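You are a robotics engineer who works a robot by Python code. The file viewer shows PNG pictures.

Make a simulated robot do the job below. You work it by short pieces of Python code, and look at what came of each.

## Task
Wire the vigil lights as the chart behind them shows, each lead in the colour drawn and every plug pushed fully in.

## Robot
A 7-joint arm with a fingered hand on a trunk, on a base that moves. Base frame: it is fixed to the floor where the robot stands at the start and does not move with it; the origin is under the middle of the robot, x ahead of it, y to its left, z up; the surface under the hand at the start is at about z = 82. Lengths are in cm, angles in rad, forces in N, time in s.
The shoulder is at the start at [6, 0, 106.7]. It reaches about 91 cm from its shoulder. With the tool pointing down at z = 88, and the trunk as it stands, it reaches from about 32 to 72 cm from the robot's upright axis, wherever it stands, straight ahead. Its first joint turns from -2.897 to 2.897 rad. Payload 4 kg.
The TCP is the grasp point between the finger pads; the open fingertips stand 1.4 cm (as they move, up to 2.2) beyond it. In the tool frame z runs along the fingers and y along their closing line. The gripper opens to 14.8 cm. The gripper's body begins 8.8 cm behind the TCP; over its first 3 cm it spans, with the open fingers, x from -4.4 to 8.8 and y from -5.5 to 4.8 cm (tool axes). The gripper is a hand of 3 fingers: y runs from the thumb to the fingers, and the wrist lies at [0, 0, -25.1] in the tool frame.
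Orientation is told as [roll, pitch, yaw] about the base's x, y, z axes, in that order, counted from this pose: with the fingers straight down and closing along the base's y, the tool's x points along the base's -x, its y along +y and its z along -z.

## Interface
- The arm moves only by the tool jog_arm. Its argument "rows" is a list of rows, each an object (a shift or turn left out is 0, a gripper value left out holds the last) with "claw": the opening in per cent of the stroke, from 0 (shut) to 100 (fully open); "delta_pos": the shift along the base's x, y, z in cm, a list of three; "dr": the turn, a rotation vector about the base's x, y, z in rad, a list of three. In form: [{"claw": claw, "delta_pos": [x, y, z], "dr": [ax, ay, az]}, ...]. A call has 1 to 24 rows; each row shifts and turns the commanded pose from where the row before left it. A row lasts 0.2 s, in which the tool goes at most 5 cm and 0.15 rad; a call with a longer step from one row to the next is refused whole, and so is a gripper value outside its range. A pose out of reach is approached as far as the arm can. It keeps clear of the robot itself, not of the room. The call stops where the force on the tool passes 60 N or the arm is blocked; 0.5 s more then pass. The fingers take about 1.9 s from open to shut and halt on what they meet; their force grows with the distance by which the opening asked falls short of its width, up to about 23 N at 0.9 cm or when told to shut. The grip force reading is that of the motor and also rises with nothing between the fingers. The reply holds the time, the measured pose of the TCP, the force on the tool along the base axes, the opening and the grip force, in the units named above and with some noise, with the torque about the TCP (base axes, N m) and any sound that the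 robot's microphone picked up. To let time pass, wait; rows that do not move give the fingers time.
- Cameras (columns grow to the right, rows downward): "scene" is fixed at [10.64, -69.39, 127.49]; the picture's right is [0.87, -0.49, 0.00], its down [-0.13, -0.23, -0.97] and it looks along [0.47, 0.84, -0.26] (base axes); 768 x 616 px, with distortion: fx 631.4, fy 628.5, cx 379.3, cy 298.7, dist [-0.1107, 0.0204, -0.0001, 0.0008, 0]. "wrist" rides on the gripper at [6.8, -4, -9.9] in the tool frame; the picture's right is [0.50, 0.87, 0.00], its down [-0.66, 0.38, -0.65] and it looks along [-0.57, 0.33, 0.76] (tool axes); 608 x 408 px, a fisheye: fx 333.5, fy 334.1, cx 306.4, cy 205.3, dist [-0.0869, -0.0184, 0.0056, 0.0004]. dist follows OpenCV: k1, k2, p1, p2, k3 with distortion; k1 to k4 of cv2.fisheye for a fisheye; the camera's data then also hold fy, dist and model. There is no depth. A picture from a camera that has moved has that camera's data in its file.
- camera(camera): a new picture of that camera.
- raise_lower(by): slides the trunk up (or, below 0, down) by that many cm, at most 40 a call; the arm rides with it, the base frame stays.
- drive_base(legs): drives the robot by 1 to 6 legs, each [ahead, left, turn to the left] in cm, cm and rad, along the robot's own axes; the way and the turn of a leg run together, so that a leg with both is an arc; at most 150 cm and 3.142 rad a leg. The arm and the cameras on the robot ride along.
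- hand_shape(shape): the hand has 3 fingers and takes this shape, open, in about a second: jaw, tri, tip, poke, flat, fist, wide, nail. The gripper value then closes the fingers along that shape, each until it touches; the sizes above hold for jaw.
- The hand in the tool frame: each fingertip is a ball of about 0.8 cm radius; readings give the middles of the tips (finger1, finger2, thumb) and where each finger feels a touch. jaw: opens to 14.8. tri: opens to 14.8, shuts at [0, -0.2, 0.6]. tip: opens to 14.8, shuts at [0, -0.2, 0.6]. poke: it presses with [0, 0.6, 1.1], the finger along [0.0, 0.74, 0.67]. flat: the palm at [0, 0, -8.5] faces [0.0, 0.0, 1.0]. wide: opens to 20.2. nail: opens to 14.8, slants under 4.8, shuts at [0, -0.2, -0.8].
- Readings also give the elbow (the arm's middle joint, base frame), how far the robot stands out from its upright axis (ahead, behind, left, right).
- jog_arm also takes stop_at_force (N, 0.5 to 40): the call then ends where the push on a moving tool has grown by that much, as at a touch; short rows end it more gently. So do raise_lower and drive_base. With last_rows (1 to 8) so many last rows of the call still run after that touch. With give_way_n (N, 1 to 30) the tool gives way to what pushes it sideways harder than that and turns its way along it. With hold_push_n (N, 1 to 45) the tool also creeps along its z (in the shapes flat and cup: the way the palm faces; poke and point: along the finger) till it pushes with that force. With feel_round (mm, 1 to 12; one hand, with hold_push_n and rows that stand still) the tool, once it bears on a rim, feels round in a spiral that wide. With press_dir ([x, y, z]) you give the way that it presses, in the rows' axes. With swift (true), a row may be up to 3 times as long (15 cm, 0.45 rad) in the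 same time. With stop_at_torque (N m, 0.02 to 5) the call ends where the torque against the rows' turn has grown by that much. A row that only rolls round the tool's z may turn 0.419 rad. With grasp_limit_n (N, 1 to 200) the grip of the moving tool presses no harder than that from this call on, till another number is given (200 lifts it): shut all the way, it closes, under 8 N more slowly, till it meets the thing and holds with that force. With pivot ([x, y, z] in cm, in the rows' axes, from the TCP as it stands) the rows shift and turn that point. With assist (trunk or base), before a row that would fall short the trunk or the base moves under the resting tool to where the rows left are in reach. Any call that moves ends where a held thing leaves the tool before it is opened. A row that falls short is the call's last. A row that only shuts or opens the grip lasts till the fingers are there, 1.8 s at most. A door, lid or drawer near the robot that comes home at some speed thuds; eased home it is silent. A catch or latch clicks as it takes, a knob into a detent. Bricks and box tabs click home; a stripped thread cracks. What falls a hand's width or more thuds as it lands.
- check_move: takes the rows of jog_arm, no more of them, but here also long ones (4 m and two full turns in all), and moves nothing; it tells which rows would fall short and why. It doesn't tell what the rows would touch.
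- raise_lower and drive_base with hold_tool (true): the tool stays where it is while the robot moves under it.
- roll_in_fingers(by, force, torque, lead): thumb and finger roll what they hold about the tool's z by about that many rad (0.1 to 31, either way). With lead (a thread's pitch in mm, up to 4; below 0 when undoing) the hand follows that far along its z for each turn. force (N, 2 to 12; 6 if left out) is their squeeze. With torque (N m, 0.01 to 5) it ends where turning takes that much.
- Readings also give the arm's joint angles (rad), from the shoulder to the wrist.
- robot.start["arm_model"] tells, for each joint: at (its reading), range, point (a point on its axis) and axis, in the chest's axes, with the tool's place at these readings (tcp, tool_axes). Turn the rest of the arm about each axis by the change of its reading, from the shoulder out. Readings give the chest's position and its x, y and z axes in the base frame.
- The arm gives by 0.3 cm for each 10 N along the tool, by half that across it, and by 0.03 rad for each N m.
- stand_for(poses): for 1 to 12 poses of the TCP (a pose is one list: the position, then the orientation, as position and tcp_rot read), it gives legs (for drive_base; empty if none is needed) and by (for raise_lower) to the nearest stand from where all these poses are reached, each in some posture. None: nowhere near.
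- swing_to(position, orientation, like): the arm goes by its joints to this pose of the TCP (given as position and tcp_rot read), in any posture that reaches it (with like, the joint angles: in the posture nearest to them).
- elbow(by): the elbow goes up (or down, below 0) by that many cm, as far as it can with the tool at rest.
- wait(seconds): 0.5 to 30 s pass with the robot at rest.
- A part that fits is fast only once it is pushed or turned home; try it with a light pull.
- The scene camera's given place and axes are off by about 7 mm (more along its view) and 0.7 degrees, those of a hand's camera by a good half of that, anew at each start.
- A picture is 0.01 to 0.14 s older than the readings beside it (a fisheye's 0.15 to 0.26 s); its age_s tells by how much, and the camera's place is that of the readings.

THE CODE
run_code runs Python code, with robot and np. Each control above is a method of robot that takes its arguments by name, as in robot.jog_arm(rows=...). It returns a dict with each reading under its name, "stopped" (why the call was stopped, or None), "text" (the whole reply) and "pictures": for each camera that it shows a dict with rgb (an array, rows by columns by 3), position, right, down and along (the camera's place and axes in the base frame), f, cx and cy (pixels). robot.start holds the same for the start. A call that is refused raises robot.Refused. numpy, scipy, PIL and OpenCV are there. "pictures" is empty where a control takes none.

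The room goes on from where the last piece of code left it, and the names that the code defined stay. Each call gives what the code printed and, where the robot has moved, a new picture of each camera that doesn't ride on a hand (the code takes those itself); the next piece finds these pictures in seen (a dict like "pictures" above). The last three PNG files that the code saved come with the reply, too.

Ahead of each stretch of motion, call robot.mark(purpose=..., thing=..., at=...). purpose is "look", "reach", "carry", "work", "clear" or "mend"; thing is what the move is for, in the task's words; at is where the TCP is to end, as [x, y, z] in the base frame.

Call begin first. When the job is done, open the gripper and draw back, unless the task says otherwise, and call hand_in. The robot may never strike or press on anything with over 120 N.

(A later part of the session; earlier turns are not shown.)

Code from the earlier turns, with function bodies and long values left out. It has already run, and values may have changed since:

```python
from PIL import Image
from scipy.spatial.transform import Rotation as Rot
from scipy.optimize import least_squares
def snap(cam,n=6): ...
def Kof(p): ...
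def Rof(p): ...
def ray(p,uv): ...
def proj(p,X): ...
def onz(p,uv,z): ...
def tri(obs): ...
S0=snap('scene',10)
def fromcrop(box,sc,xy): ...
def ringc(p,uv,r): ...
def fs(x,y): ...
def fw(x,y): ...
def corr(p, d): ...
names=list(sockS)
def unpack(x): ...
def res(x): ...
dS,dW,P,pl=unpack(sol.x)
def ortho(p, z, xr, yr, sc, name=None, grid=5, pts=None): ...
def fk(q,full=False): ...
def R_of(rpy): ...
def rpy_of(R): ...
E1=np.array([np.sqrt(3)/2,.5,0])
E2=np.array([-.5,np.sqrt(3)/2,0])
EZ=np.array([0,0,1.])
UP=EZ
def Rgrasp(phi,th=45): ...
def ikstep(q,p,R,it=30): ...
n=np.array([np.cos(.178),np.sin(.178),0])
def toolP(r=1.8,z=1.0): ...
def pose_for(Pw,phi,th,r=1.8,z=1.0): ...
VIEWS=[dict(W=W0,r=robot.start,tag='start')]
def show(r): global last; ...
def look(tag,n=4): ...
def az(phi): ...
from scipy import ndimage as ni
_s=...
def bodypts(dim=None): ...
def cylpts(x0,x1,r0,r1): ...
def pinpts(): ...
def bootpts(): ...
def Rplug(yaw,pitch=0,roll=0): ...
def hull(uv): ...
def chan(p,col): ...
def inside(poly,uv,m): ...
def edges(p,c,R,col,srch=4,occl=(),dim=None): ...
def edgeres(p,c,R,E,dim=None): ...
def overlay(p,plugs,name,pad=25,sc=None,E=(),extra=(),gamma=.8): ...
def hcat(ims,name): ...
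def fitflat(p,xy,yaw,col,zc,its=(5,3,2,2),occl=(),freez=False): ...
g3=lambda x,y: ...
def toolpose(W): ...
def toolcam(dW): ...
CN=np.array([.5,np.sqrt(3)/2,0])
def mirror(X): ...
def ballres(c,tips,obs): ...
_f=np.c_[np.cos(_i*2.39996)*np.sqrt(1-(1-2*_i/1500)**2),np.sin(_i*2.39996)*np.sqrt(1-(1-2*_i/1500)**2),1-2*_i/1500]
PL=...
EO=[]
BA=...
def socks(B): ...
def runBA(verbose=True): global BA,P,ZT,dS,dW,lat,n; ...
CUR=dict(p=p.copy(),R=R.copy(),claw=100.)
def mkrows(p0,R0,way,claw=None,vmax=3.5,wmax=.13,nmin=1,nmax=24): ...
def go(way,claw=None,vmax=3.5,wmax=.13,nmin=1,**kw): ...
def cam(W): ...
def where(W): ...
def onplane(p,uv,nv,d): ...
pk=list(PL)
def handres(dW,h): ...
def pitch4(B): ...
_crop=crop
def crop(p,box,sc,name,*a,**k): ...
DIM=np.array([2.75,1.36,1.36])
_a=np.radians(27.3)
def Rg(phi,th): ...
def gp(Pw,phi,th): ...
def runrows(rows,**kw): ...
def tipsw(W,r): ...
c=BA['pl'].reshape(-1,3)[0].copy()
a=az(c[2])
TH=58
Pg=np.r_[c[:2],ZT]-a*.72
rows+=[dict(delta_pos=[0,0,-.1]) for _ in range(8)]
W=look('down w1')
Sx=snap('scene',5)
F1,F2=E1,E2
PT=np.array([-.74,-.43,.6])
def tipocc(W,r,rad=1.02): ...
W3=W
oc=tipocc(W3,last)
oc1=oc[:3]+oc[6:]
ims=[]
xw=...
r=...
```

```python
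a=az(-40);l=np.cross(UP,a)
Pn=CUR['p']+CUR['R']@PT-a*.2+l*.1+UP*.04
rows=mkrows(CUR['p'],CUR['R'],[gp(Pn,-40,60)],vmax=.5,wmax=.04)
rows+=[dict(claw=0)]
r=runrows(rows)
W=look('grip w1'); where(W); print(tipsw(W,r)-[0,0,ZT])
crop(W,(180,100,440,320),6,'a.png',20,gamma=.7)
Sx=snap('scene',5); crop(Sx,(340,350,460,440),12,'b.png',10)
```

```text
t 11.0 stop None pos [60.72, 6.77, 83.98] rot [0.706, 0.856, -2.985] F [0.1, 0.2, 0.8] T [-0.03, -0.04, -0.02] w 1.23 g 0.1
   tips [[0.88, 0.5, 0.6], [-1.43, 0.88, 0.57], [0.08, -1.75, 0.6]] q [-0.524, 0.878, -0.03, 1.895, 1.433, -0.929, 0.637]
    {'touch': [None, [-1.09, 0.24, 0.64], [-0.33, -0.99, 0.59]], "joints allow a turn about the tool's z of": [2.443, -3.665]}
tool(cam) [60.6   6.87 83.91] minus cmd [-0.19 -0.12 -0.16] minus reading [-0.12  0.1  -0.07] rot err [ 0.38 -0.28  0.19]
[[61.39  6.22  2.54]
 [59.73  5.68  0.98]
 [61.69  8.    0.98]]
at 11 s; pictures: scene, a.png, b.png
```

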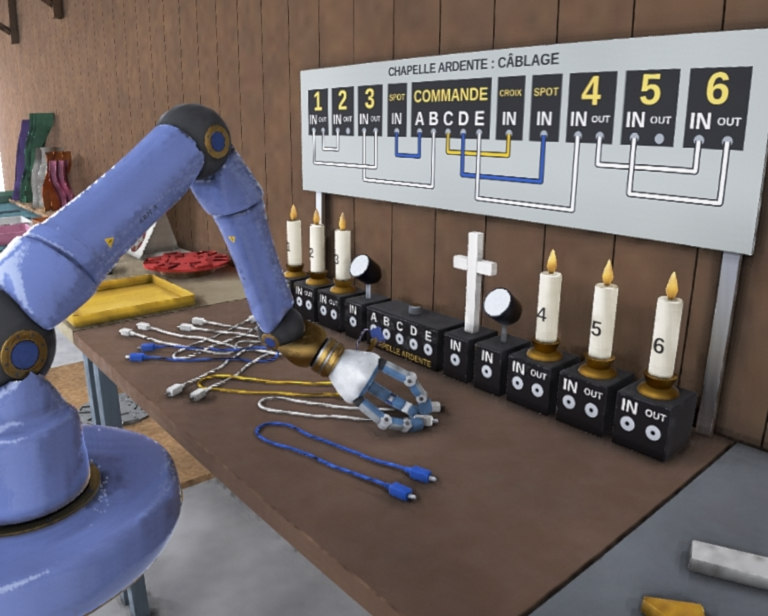

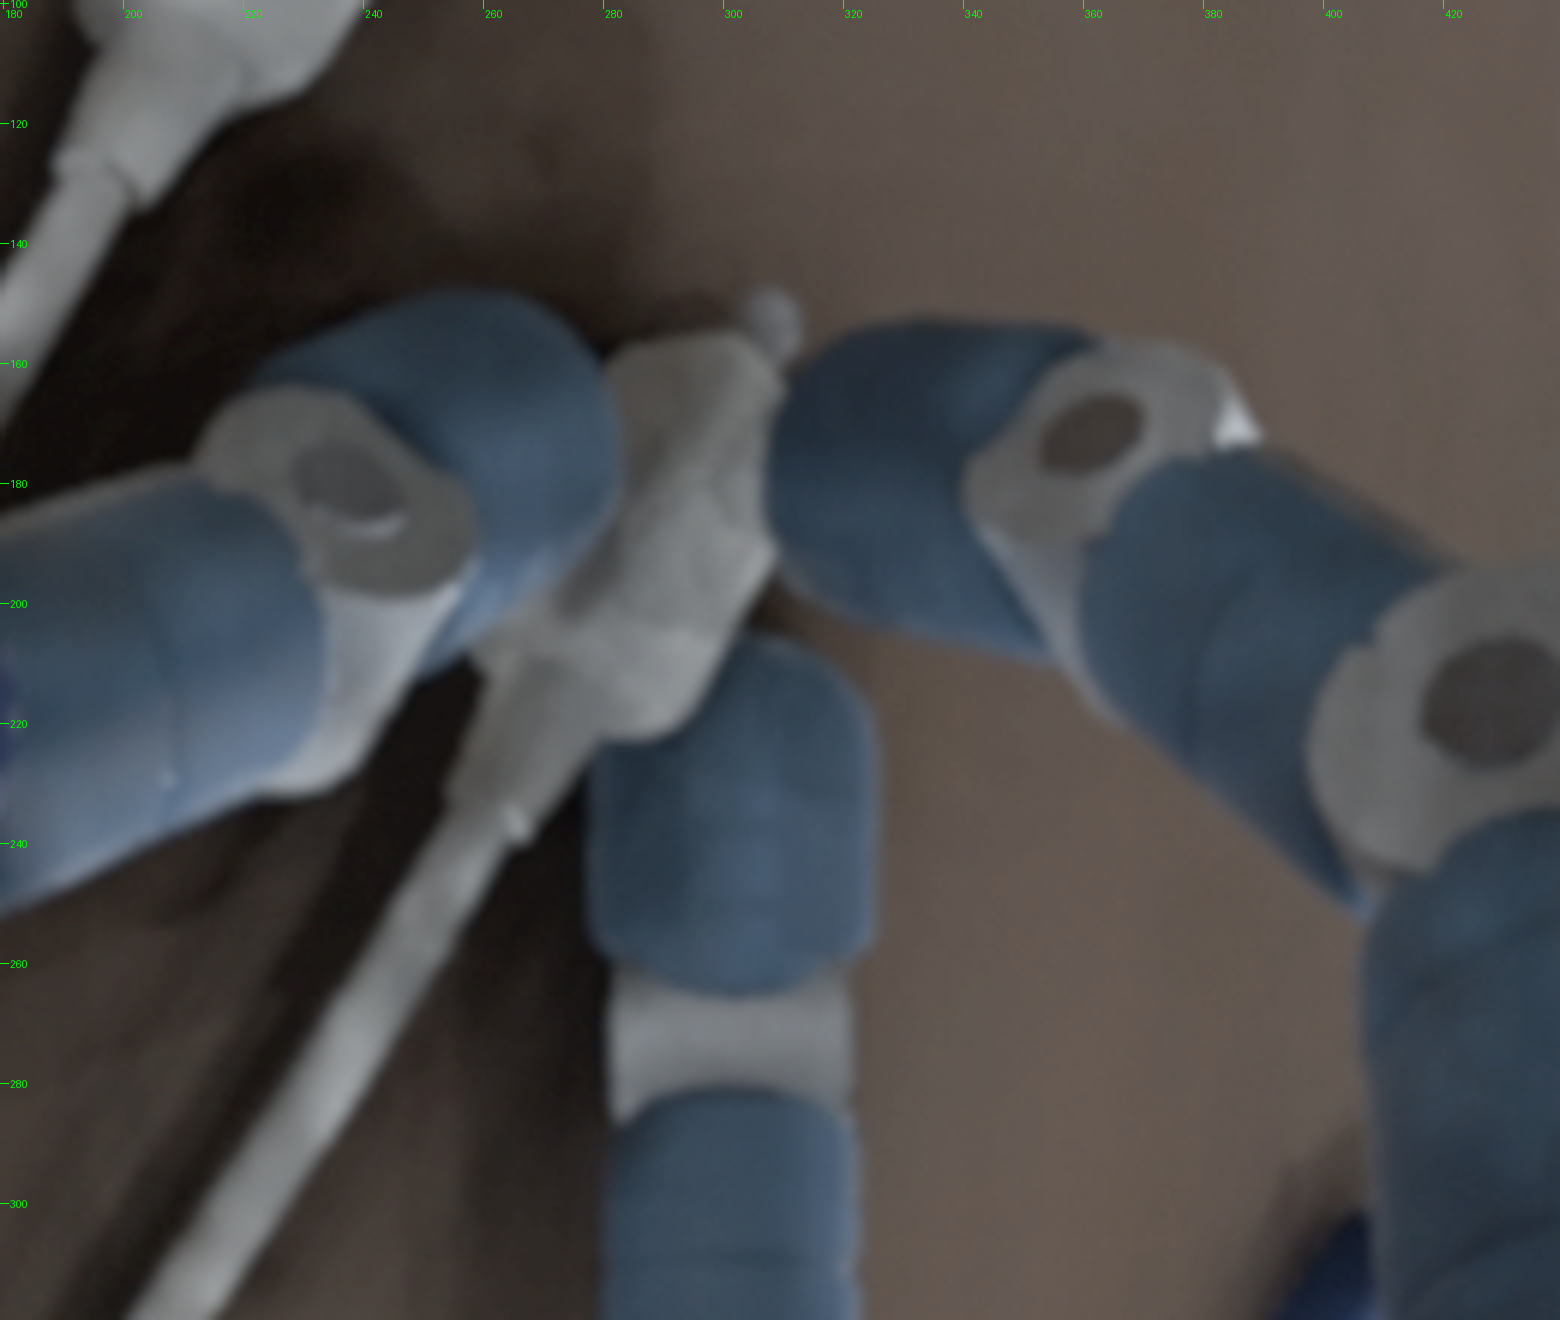

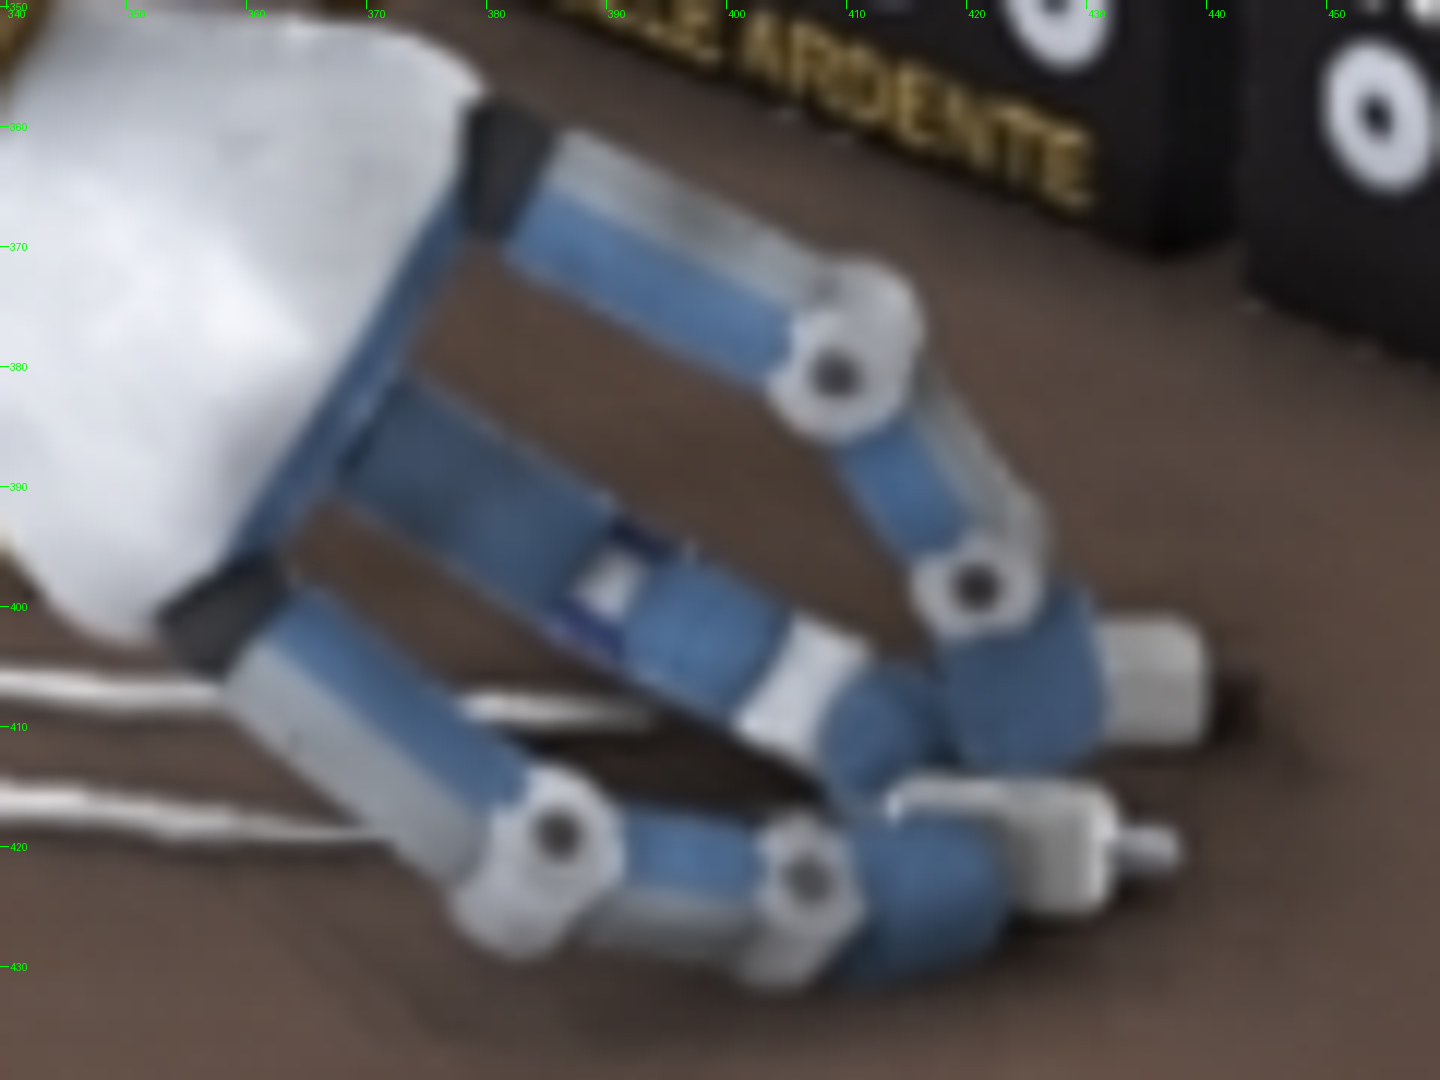

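```python
robot.mark(purpose='carry',thing='white plug to 6 OUT',at=(P['6O']-n*2.5+UP*1.2).tolist())
rows=[dict(claw=0),dict(claw=0),dict(delta_pos=[0,0,.4]),dict(delta_pos=[0,0,.9]),dict(delta_pos=[.2,-.2,1.3]),dict(delta_pos=[.5,-.5,1.3]),dict(delta_pos=[.5,-.6,.8])]
r=runrows(rows)
W=look('lift w1'); where(W)
crop(W,(180,100,440,320),6,'a.png',20,gamma=.7)
Sx=snap('scene',5); crop(Sx,(360,330,480,420),12,'b.png',10)
```

```text
t 12.9 stop None pos [62.1, 5.65, 88.63] rot [0.703, 0.854, -2.986] F [-0.4, 0.2, -0.3] T [-0.03, 0.01, -0.01] w 0.0 g 23.1
   tips [[-0.82, -0.21, -0.13], [-0.47, 0.96, 0.75], [0.02, -0.81, 0.8]] q [-0.489, 0.766, -0.037, 1.908, 1.47, -0.897, 0.517]
    {"joints allow a turn about the tool's z of": [2.443, -3.491]}
tool(cam) [61.89  5.67 88.53] minus cmd [-0.1  -0.01 -0.23] minus reading [-0.21  0.02 -0.1 ] rot err [ 0.39 -0.29  0.23]
at 13 s; pictures: scene, a.png, b.png
```

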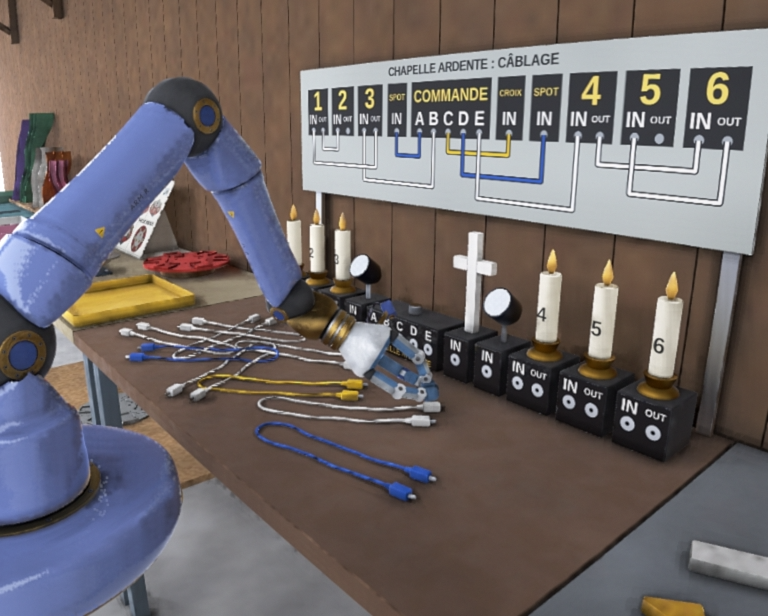

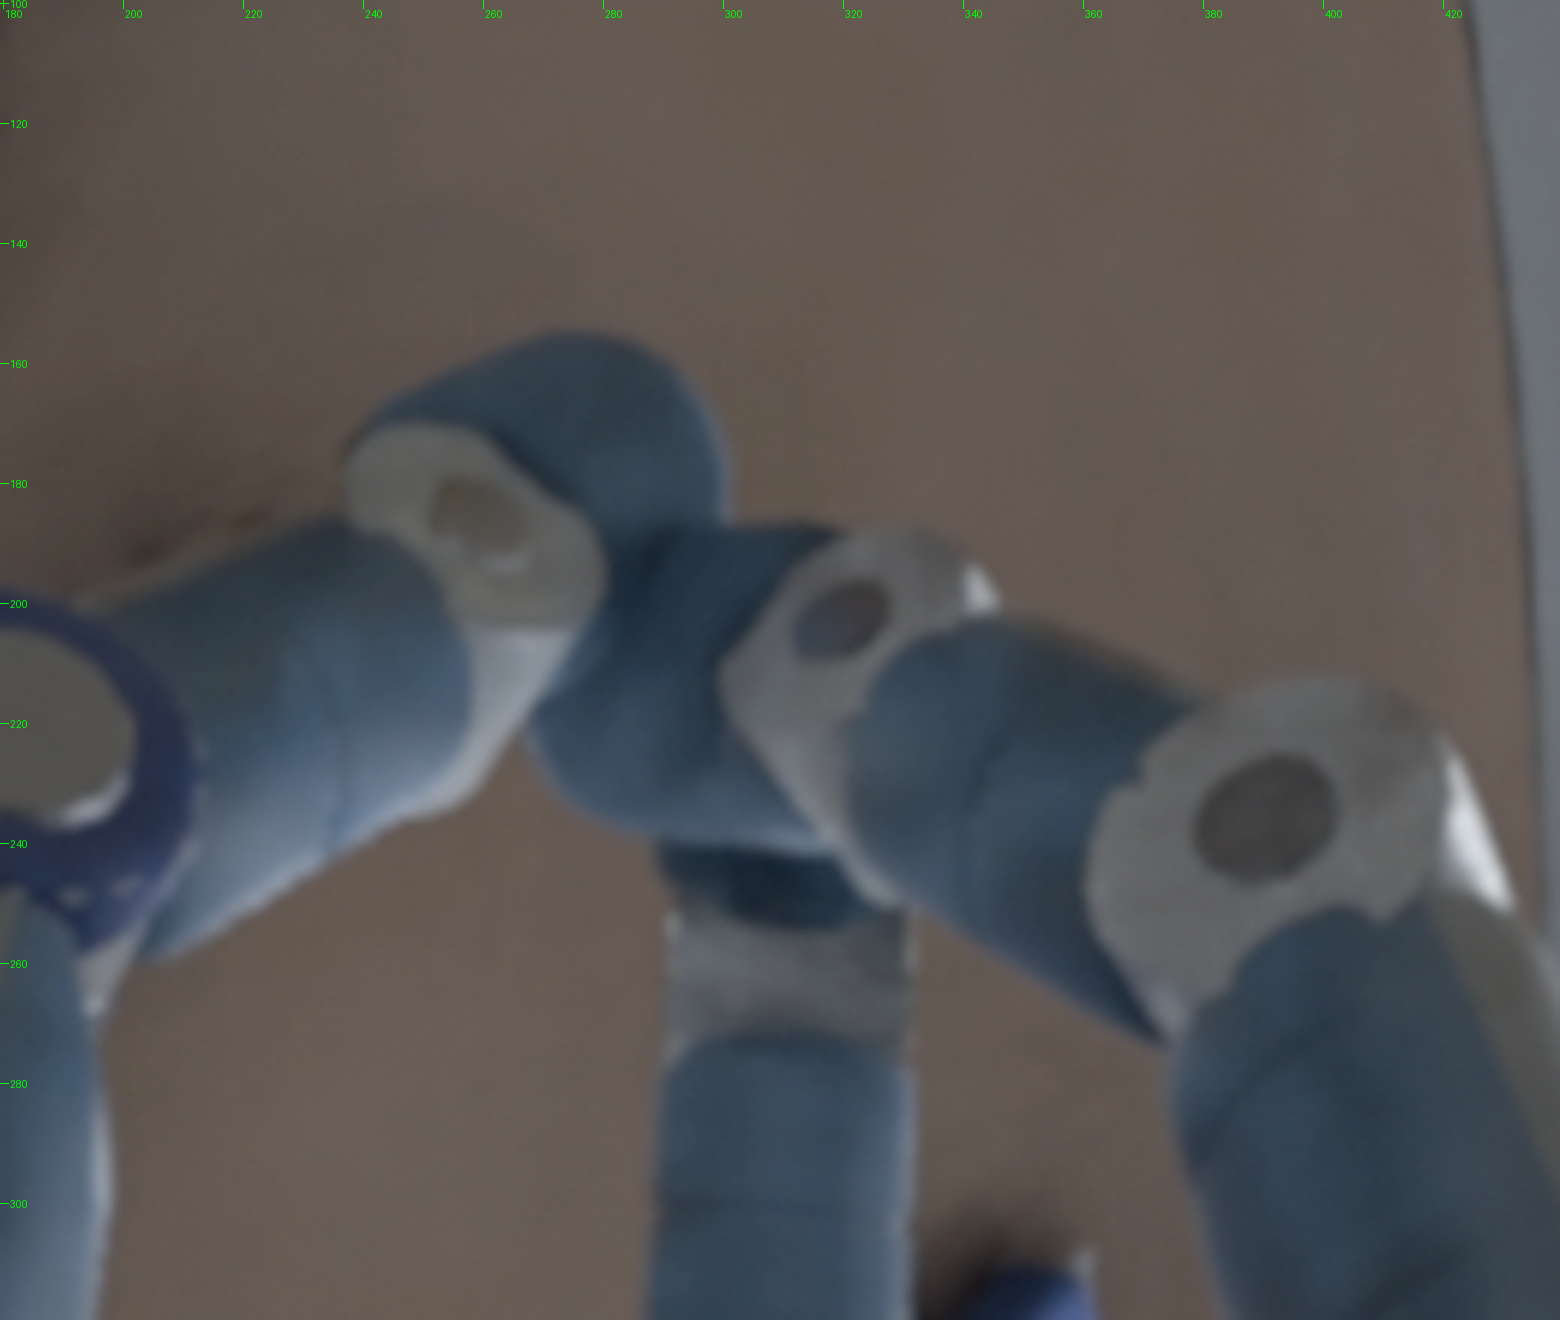

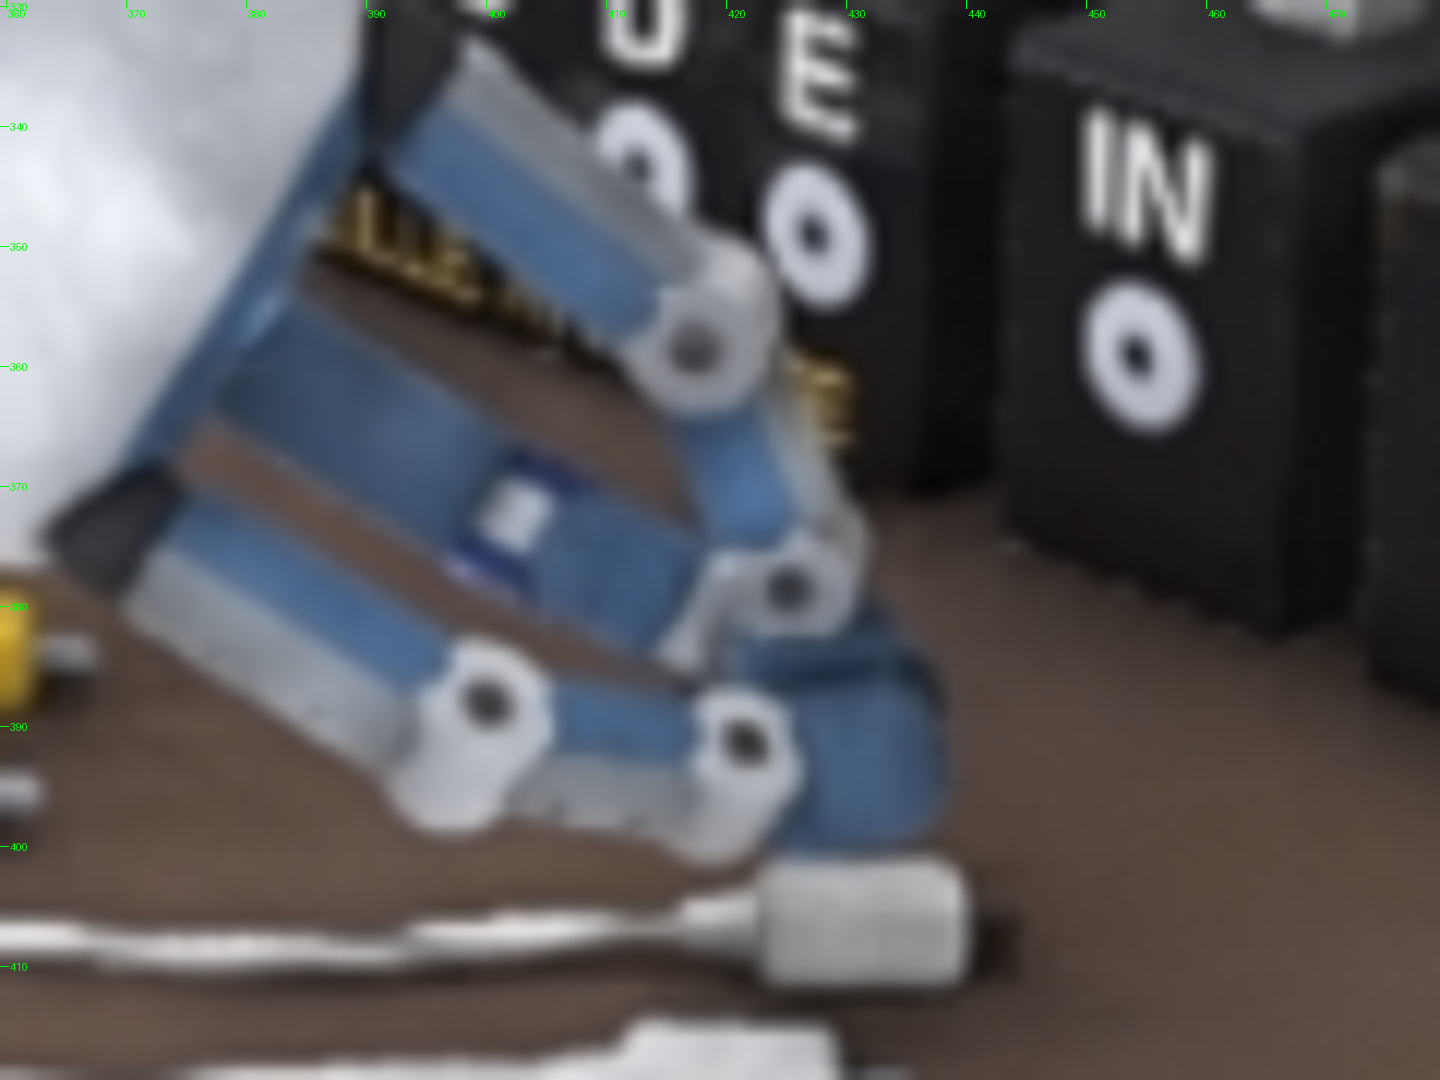

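```python
Image.fromarray((255*(W['rgb']/255.)**.7).astype(np.uint8)).resize((1520,1020),Image.BICUBIC).save('a.png')
print([ (V['tag'],R_of(V['r']['tcp_rot']).T@(V['W']['position']-V['r']['position'])) for V in VIEWS])
y=BA['pl'].reshape(-1,3)[0]
x,E,rms=fitflat(corr(Sx,dS),y[:2],y[2],'w',ZT+DIM[2]/2,its=(2,2,1.5)); print(x,y,rms)
x0,E0,rms=fitflat(corr(S0,dS),y[:2],y[2],'w',ZT+DIM[2]/2,its=(2,2,1.5)); print(x0,rms)
hcat([overlay(corr(Sx,dS),[(np.r_[x[:2],x[3]],Rplug(x[2]))],None,pad=12,E=[E],sc=14),overlay(corr(S0,dS),[(np.r_[x0[:2],x0[3]],Rplug(x0[2]))],None,pad=12,E=[E0],sc=14)],'b.png')
```

```text
[('start', array([ 6.89, -3.83, -9.79])), ('pre w1', array([ 6.73, -3.93, -9.81])), ('hover w1', array([ 6.77, -3.97, -9.92])), ('down w1', array([ 6.63, -4.08, -9.89])), ('grip w1', array([ 6.73, -4.03, -9.96])), ('lift w1', array([ 6.63, -3.95, -9.97]))]
[ 61.13   6.12 -38.55  82.62] [ 61.5    6.31 -38.59] 0.2503521443608252
[ 61.51   6.27 -38.59  82.62] 0.18842214856111816
at 13 s; pictures: a.png, b.png
```

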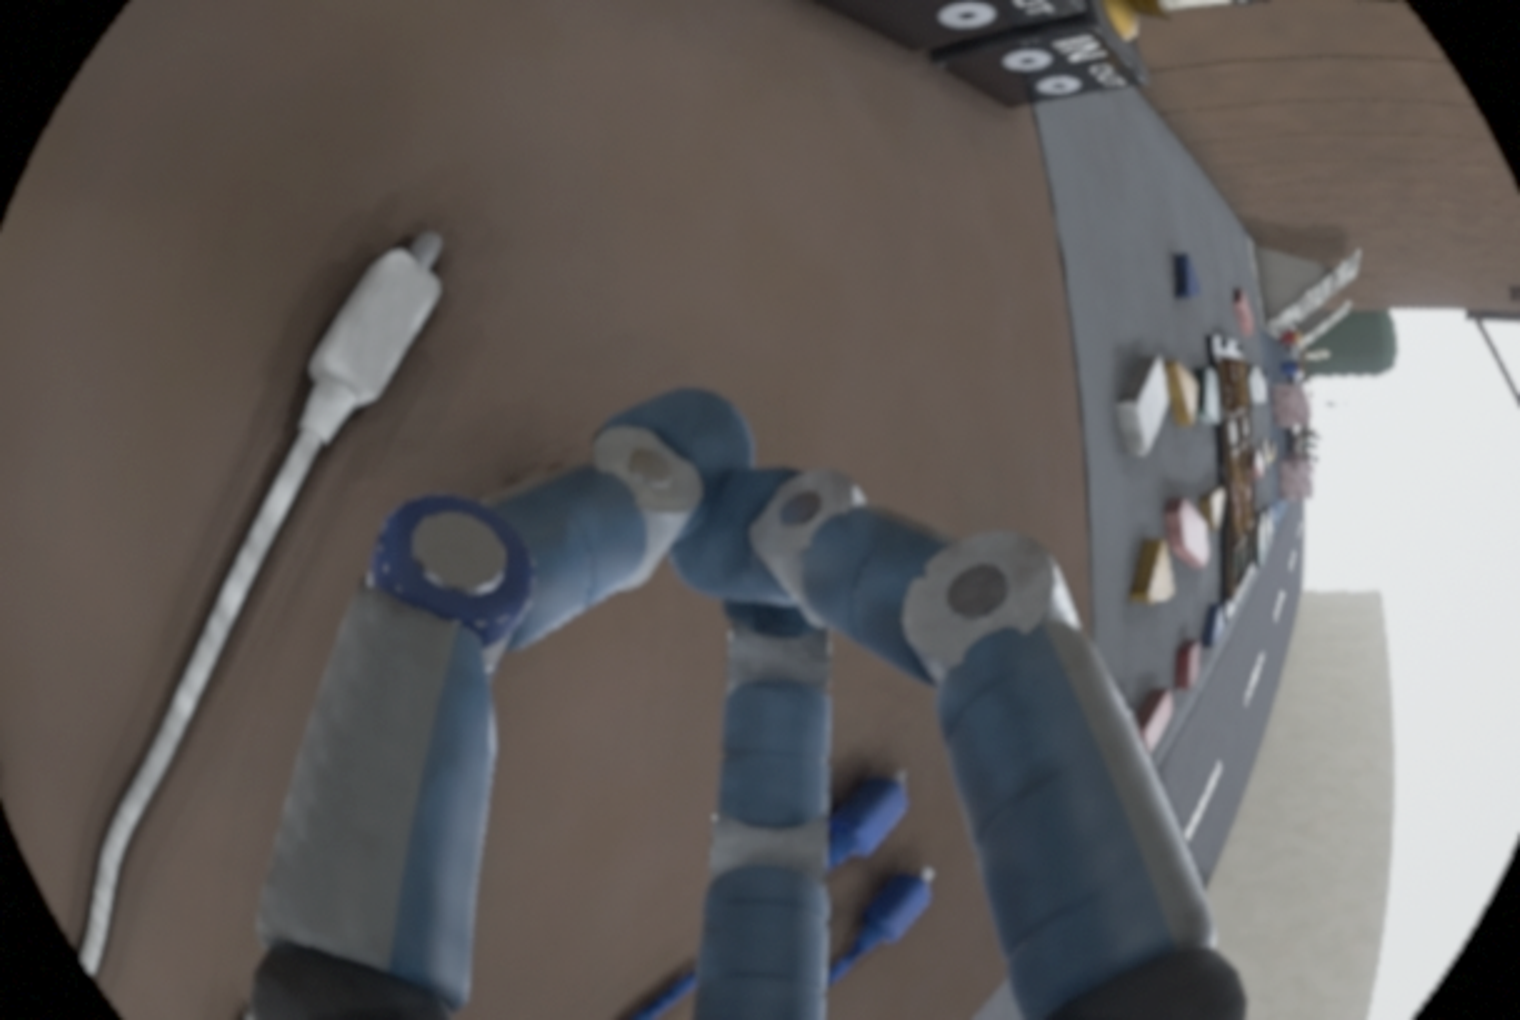

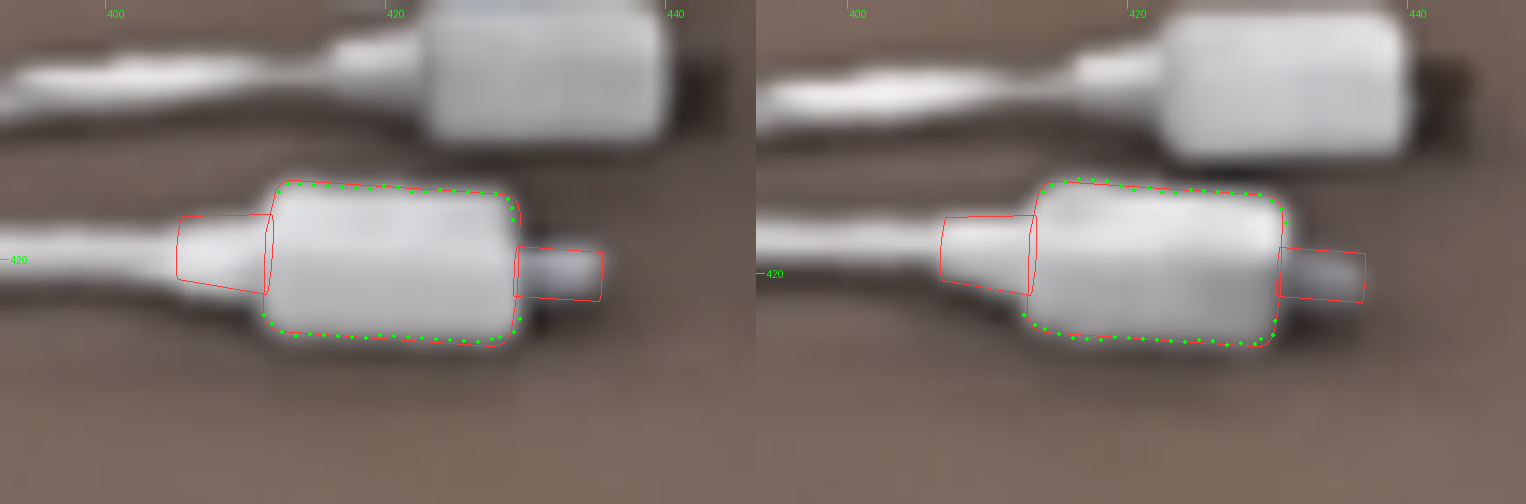

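```python
MC0=np.array([6.76,-3.95,-9.89])
EO=[e for e in EO if not(e[0]==3 and e[1]=='w1')]
def addsocks(i,only=None,rmin=4):
    V=VIEWS[i];W=V['W'];c=cam(W);s={};oc=tipocc(W,V['r'],1.1)
    for k in (only or names):
        circ=P[k]+1.35*(np.outer(np.cos(np.arange(0,6.28,.2)),lat)+np.outer(np.sin(np.arange(0,6.28,.2)),UP))
        if ((circ-c['position'])@c['along']).min()<1: continue
        uv=proj(c,circ); u0=proj(c,P[k])[0]; rad=np.linalg.norm(uv-u0,axis=1).max()
        if rad<rmin or u0[0]<2.3*rad or u0[1]<1.3*rad or u0[0]>607-2.3*rad or u0[1]>407-1.3*rad or np.hypot(*(u0-[306,205]))>300: continue
        if any(inside(o,uv,1).any() for o in oc): continue
        q=ringfit(c,P[k])
        if q is not None: s[k]=proj(c,q[0])[0]; print(' ',k,'off',(q[0]-P[k])@np.c_[lat,UP],'R %.3f rms %.2f'%q[1:3])
    V['sock']=s
RR=1.2
def ringfit(c,X,angs=None,occl=(),free=True,srch=(.45,.25)):
    G=c['rgb'].astype(float).mean(2); X=X.copy(); rad=RR
    an=np.arange(0,6.28,.1) if angs is None else angs; D=np.outer(np.cos(an),lat)+np.outer(np.sin(an),UP)
    for s in srch:
        t=np.linspace(-s,s,41); pts=X+D[:,None]*(rad+t)[None,:,None]; uv=proj(c,pts.reshape(-1,3)).reshape(len(an),-1,2)
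        v=ni.map_coordinates(G,[uv[...,1],uv[...,0]],order=3,mode='nearest'); g=-np.gradient(ni.gaussian_filter1d(v,1.5,axis=1),axis=1)
        j=g.argmax(1); ok=(j>0)&(j<40)&(g.max(1)>.35*np.percentile(g.max(1),80)); e=uv[np.arange(len(an)),j]
        for o in occl: ok&=~inside(o,e,2)
        if ok.sum()<10: return None
        Q=(D*(rad+t[j])[:,None])[ok]@np.c_[lat,UP]
        so=least_squares(lambda y:np.r_[np.linalg.norm(Q-y[:2],axis=1)-y[2],(y[2]-RR)*(.01 if free else 30)],[0,0,rad],loss='soft_l1',f_scale=.02)
        X=X+lat*so.x[0]+UP*so.x[1]; rad=so.x[2]
    return X,rad,np.sqrt(np.mean(so.fun**2)),e[ok]
for i in (1,2,3,5): print(i); addsocks(i)
W5=VIEWS[5]['W']; oc=tipocc(W5,VIEWS[5]['r'])
for vi,k in [(5,'w2'),(5,'b1'),(4,'w2')]:
    y=BA['pl'].reshape(-1,3)[pk.index(k)]; x,E,rms=fitflat(cam(VIEWS[vi]['W']),y[:2],y[2],PL[k][1],ZT+DIM[2]/2,occl=oc[:3],its=(5,2,2)); print(vi,k,x,y,rms); EO.append((vi,k,E))
runBA(); print(BA['dv'].reshape(-1,6)*[1,1,1,57,57,57]); print(dict(zip(PL,BA['pl'].reshape(-1,3))))
```

```text
1
  5O off [-0.29 -0.11] R 1.215 rms 0.06
  6I off [-0.35 -0.1 ] R 1.226 rms 0.07
  6O off [-0.37 -0.1 ] R 1.250 rms 0.09
2
  6I off [0.2  0.01] R 1.212 rms 0.07
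  6O off [0.24 0.01] R 1.226 rms 0.07
3
  6O off [ 0.31 -0.11] R 1.215 rms 0.06
5
  6I off [ 0.17 -0.11] R 1.205 rms 0.06
  6O off [ 0.21 -0.11] R 1.213 rms 0.06
5 w2 [ 65.32   9.72 -27.73  82.62] [ 65.43   9.55 -26.23] 0.32060754663171653
5 b1 [ 48.02  -8.81 -67.24  82.62] [ 47.91  -9.11 -67.56] 0.5027850763958331
4 w2 [ 65.22   9.69 -27.95  82.62] [ 65.43   9.55 -26.23] 0.34014376844452093
{'sS': 0.14, 's0': 0.17, 's1': 0.68, 's2': 0.35, 's3': 0.54, 's5': 0.25, 'e-1w1': 0.14, 'e0w1': 0.19, 'e-1w2': 0.23, 'e0w2': 0.29, 'e-1b1': 0.18, 'e0b1': 0.2, 'e-1b2': 0.12, 'e0b2': 0.16, 'e-1y1': 0.25, 'e0y1': 0.28, 'e-1y2': 0.2, 'e0y2': 0.14, 'e-1w3': 0.12, 'e0w3': 0.28, 'e-1w4': 0.11, 'e0w4': 0.26, 'e1w1': 0.29, 'e1w2': 0.21, 'e1b2': 0.21, 'e1y1': 0.4, 'e2w1': 0.25, 'e2w2': 0.25, 'e2b2': 0.21, 'e2b1': 0.29, 'e3w2': 0.31, 'e5w2': 0.25, 'e5b1': 0.24, 'e4w2': 0.22, 'hand': 0.59, 'pr': 1.16, 'dv': 1.22, 'pitch4': 0.37}
dS [-0.61 -0.23  1.48] [-0.62  0.68 -0.02] dW [ 0.23 -0.49 -0.06] [ 0.24  0.35 -0.2 ] sd [0.02 0.06 0.08] [0.08 0.08 0.06]
line [79.97  0.19 85.78] 10.606420381201085 [0.07 0.   0.08] zt 81.90794117678631 [0.07] dim [2.73 1.35 1.34] h [ 1.01 -7.63 -1.78  1.06  0.87  0.88]
gaps [4.04 5.98 3.95 5.97 3.97 6.99 6.96 4.01 3.97 4.   4.   6.98 7.48 6.7  3.99 5.99 4.01 5.99 3.99]
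[[ 0.01  0.   -0.01 -0.01  0.02  0.  ]
 [-0.09 -0.01 -0.02  0.08 -0.05 -0.11]
 [-0.05  0.06  0.02 -0.02 -0.02  0.02]
 [ 0.11 -0.    0.04 -0.02  0.02  0.02]
 [ 0.   -0.07 -0.02  0.02 -0.    0.  ]
 [ 0.04  0.01  0.   -0.02  0.03  0.02]]
{'w1': array([ 61.5 ,   6.35, -38.52]), 'w2': array([ 65.38,   9.62, -25.94]), 'b1': array([ 47.89,  -9.09, -67.36]), 'b2': array([ 52.36,  -6.92, -65.31]), 'y1': array([ 55.91,  20.11, -42.97]), 'y2': array([ 58.91,  24.08, -35.09]), 'w3': array([ 62.51,  32.55, -56.99]), 'w4': array([ 66.68,  35.27, -56.68])}
at 13 s; pictures: none, as the robot has not moved
```

```python
def fused(W,r):
    pc,Rc=toolpose(W); q=dict(W); q['position']=W['position']+.45*(np.array(r['position'])-pc); return q
def look(tag,n=4):
    W=fused(snap('wrist',n),last); VIEWS.append(dict(W=W,r=last,tag=tag)); return W
for V in VIEWS: V['W']=fused(V['W'],V['r'])
runBA(False)
CUR['p'],CUR['R']=toolpose(VIEWS[-1]['W'])
c=np.array([61.13,6.18,-38.6]); a=az(c[2]); TH=60
Pg=np.r_[c[:2],ZT]-a*.72
robot.mark(purpose='mend',thing='white plug that slipped from the first pinch',at=gp(Pg+UP*.85,c[2],TH)[0].tolist())
rows=mkrows(CUR['p'],CUR['R'],[gp(Pg+UP*3.2,c[2],TH),gp(Pg+UP*1.3,c[2],TH)],claw=18,vmax=.55,wmax=.03)
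rows+=[dict(delta_pos=[0,0,-.09],claw=14.5) for _ in range(7)]
r=runrows(rows,stop_at_force=2.)
W=look('down w1 b'); where(W); print(tipsw(W,r)-[0,0,ZT])
def inview(W,r,xy,yaw,col,name='a.png',occ='side'):
    oc=tipocc(W,r); oc=oc[:3]+oc[6:] if occ=='side' else oc
    x,E,rms=fitflat(cam(W),xy,yaw,col,ZT+DIM[2]/2,occl=oc,its=(6,3,2,2)); print('plug',x,'rms %.2f n %d'%(rms,len(E[0])))
    print('tips in plug frame',((tipsw(W,r)-np.r_[x[:2],x[3]])@Rplug(x[2])).tolist().__repr__()[:0],(tipsw(W,r)-np.r_[x[:2],x[3]])@Rplug(x[2]))
    overlay(cam(W),[(np.r_[x[:2],x[3]],Rplug(x[2]))],name,pad=40,sc=6,E=[E]); return x
x=inview(W,r,c[:2],c[2],'w')
```

```text
t 17.5 stop stopped in row 18: the force on the tool changed by as much as was asked; the commanded pose now lies on the row's line, as far along as the tool got pos [60.42, 6.57, 83.94] rot [0.715, 0.85, -2.96] F [0.2, 0.7, 1.2] T [-0.03, 0.01, -0.01] w 2.17 g 0.1
   tips [[1.64, 0.87, 0.5], [-1.63, 1.02, 0.61], [-0.04, -1.85, 0.57]] q [-0.522, 0.871, -0.033, 1.922, 1.401, -0.927, 0.653]
    {'touch': [None, [-3.71, 1.42, -0.43], [-0.54, -2.02, 1.49]], "joints allow a turn about the tool's z of": [2.443, -3.665], 'stopped in row 18': "the force on the tool changed by as much as was asked; the commanded pose now lies on the row's line, as far along as the tool got"}
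TEXT ['touch: [-, [-3.71, 1.42, -0.43], [-0.54, -2.02, 1.49]]', "joints allow a turn about the tool's z of: [2.443, -3.665]", "stopped in row 18: the force on the tool changed by as much as was asked; the commanded pose now lies on the row's line, as far along as the tool got"]
tool(cam) [60.47  6.67 83.87] minus cmd [ 0.05  0.1  -0.07] minus reading [ 0.05  0.1  -0.07] rot err [-0.04 -0.05 -0.07]
[[61.57  5.87  3.29]
 [59.47  5.3   0.85]
 [61.48  7.9   0.82]]
plug [ 61.14   6.34 -36.07  82.62] rms 0.38 n 41
tips in plug frame  [[ 0.63 -0.13  2.61]
 [-0.73 -1.83  0.17]
 [-0.64  1.45  0.14]]
at 17 s; pictures: scene, a.png
```

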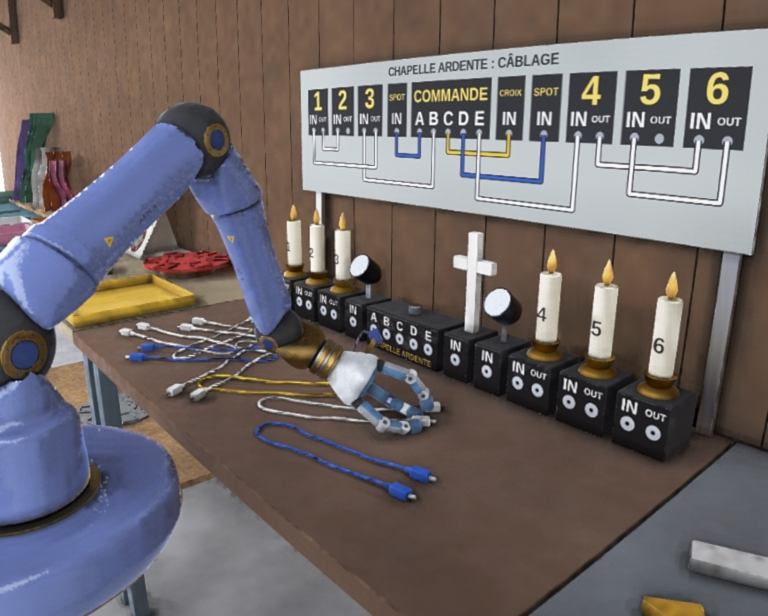

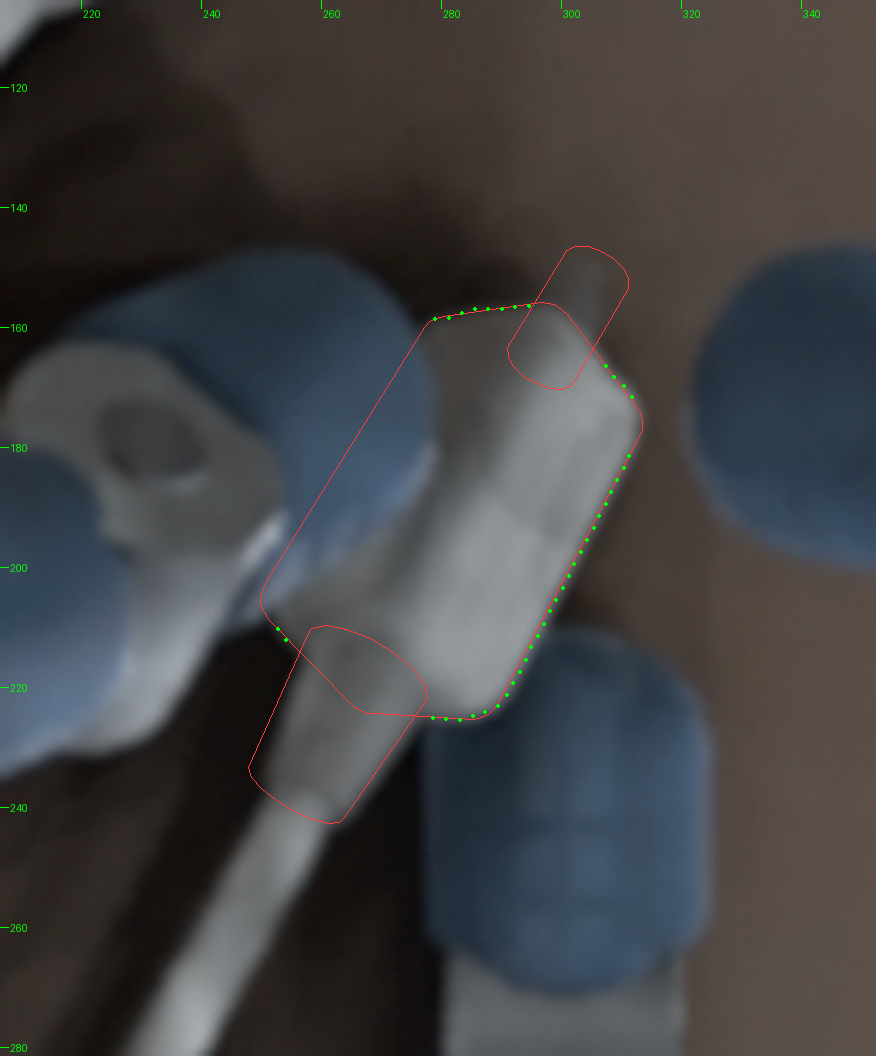

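```python
l=np.cross(UP,a)
r=runrows([dict(delta_pos=(l*.13+UP*.03).tolist()),dict(claw=7),dict(),dict(),dict(),dict()])
W=look('grip w1 b'); where(W); print(tipsw(W,r)-[0,0,ZT])
x=inview(W,r,x[:2],x[2],'w')
Sx=snap('scene',5); crop(Sx,(380,370,450,440),12,'b.png',10)
```

```text
t 19.2 stop None pos [60.55, 6.67, 83.96] rot [0.715, 0.85, -2.96] F [-0.8, -0.8, 0.3] T [-0.01, -0.02, 0.01] w 1.57 g 10.0
   tips [[0.51, 0.26, 0.14], [-1.11, 0.77, 0.49], [0.07, -1.39, 0.53]] q [-0.522, 0.874, -0.033, 1.916, 1.403, -0.927, 0.649]
    {'mean force': [0.01, -0.05, -0.08], 'touch': [[-0.05, 0.32, 0.7], [-0.79, 0.34, 0.46], [-0.24, -0.86, 0.51]], "joints allow a turn about the tool's z of": [2.443, -3.665]}
tool(cam) [60.57  6.71 83.93] minus cmd [ 0.07  0.04 -0.04] minus reading [ 0.02  0.04 -0.03] rot err [-0.03  0.01 -0.05]
[[60.91  6.48  2.42]
 [59.91  5.68  1.25]
 [61.46  7.59  1.18]]
plug [ 61.1    6.15 -31.28  82.62] rms 0.53 n 12
tips in plug frame  [[-0.34  0.18  1.74]
 [-0.77 -1.02  0.57]
 [-0.44  1.41  0.5 ]]
at 19 s; pictures: scene, a.png, b.png
```

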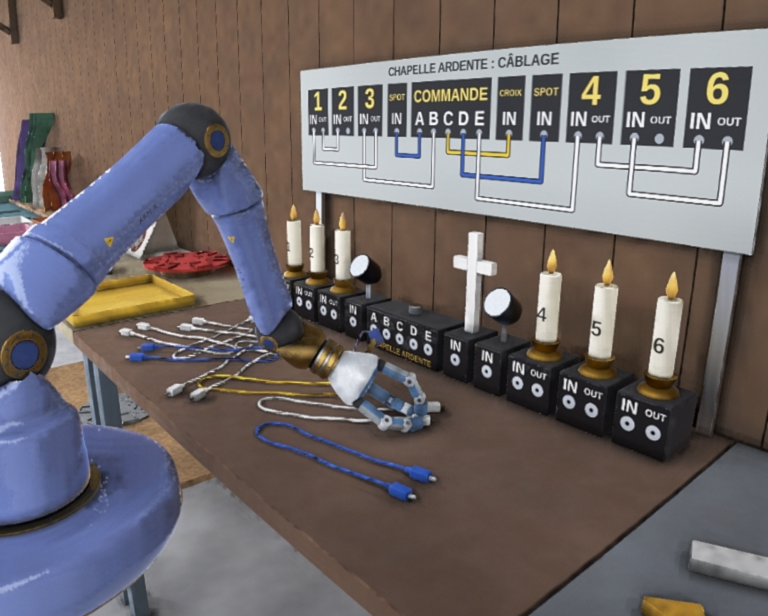

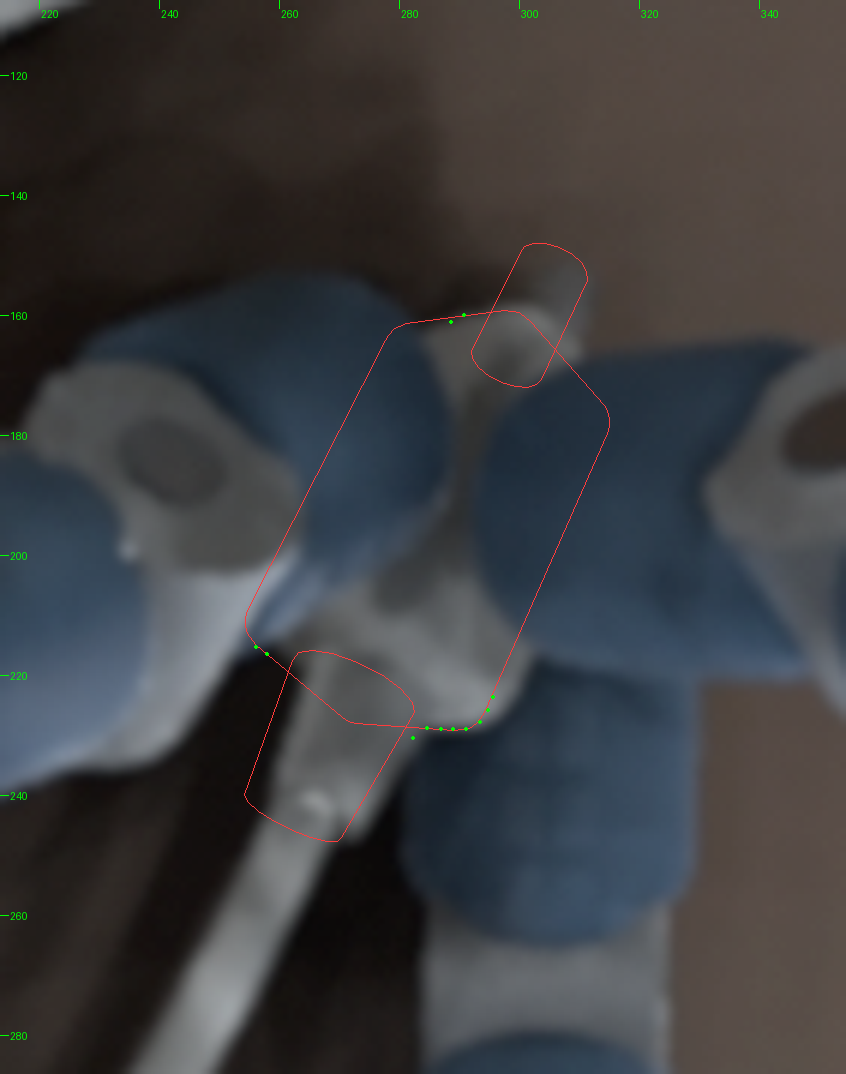

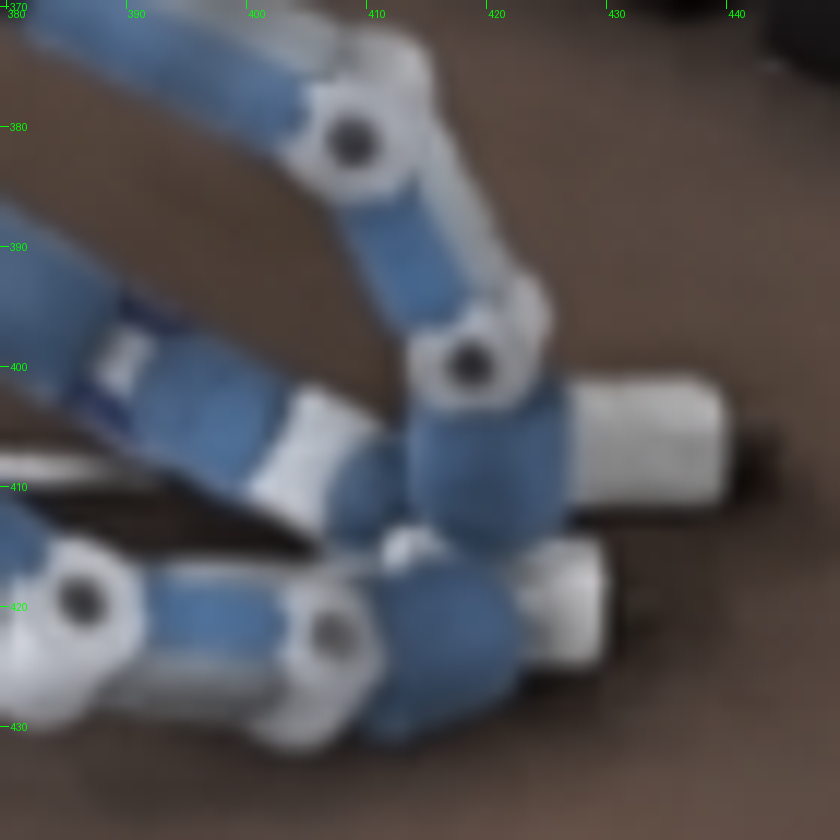

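```python
robot.mark(purpose='carry',thing='white plug to 6 OUT',at=(P['6O']-n*2.5+UP*1.2).tolist())
rows=[dict(delta_pos=[0,0,.4]),dict(delta_pos=[0,0,.9]),dict(delta_pos=[.2,-.4,1.2]),dict(delta_pos=[.5,-1.,1.0]),dict(delta_pos=[.6,-1.2,.5]),dict(delta_pos=[.3,-.6,.1])]
r=runrows(rows)
W=look('lift w1 b'); where(W)
crop(W,(220,110,380,290),6,'a.png',20,gamma=.7)
Sx=snap('scene',6); crop(Sx,(400,350,470,420),14,'b.png',10)
```

```text
t 20.8 stop None pos [62.2, 3.52, 88.04] rot [0.715, 0.85, -2.96] F [0.1, -0.9, -0.6] T [-0.01, 0.0, -0.03] w 1.5 g 11.2
   tips [[0.42, 0.25, -0.04], [-1.21, 0.73, 0.46], [0.07, -1.39, 0.53]] q [-0.461, 0.766, -0.063, 1.946, 1.386, -0.864, 0.565]
    {'touch': [[-0.22, -0.08, 0.38], [-1.03, 0.16, 0.52], [-0.22, -1.0, 0.49]], "joints allow a turn about the tool's z of": [2.443, -3.491]}
tool(cam) [62.18  3.47 88.08] minus cmd [0.08 0.   0.01] minus reading [-0.02 -0.05  0.04] rot err [-0.13  0.02  0.01]
at 21 s; pictures: scene, a.png, b.png
```

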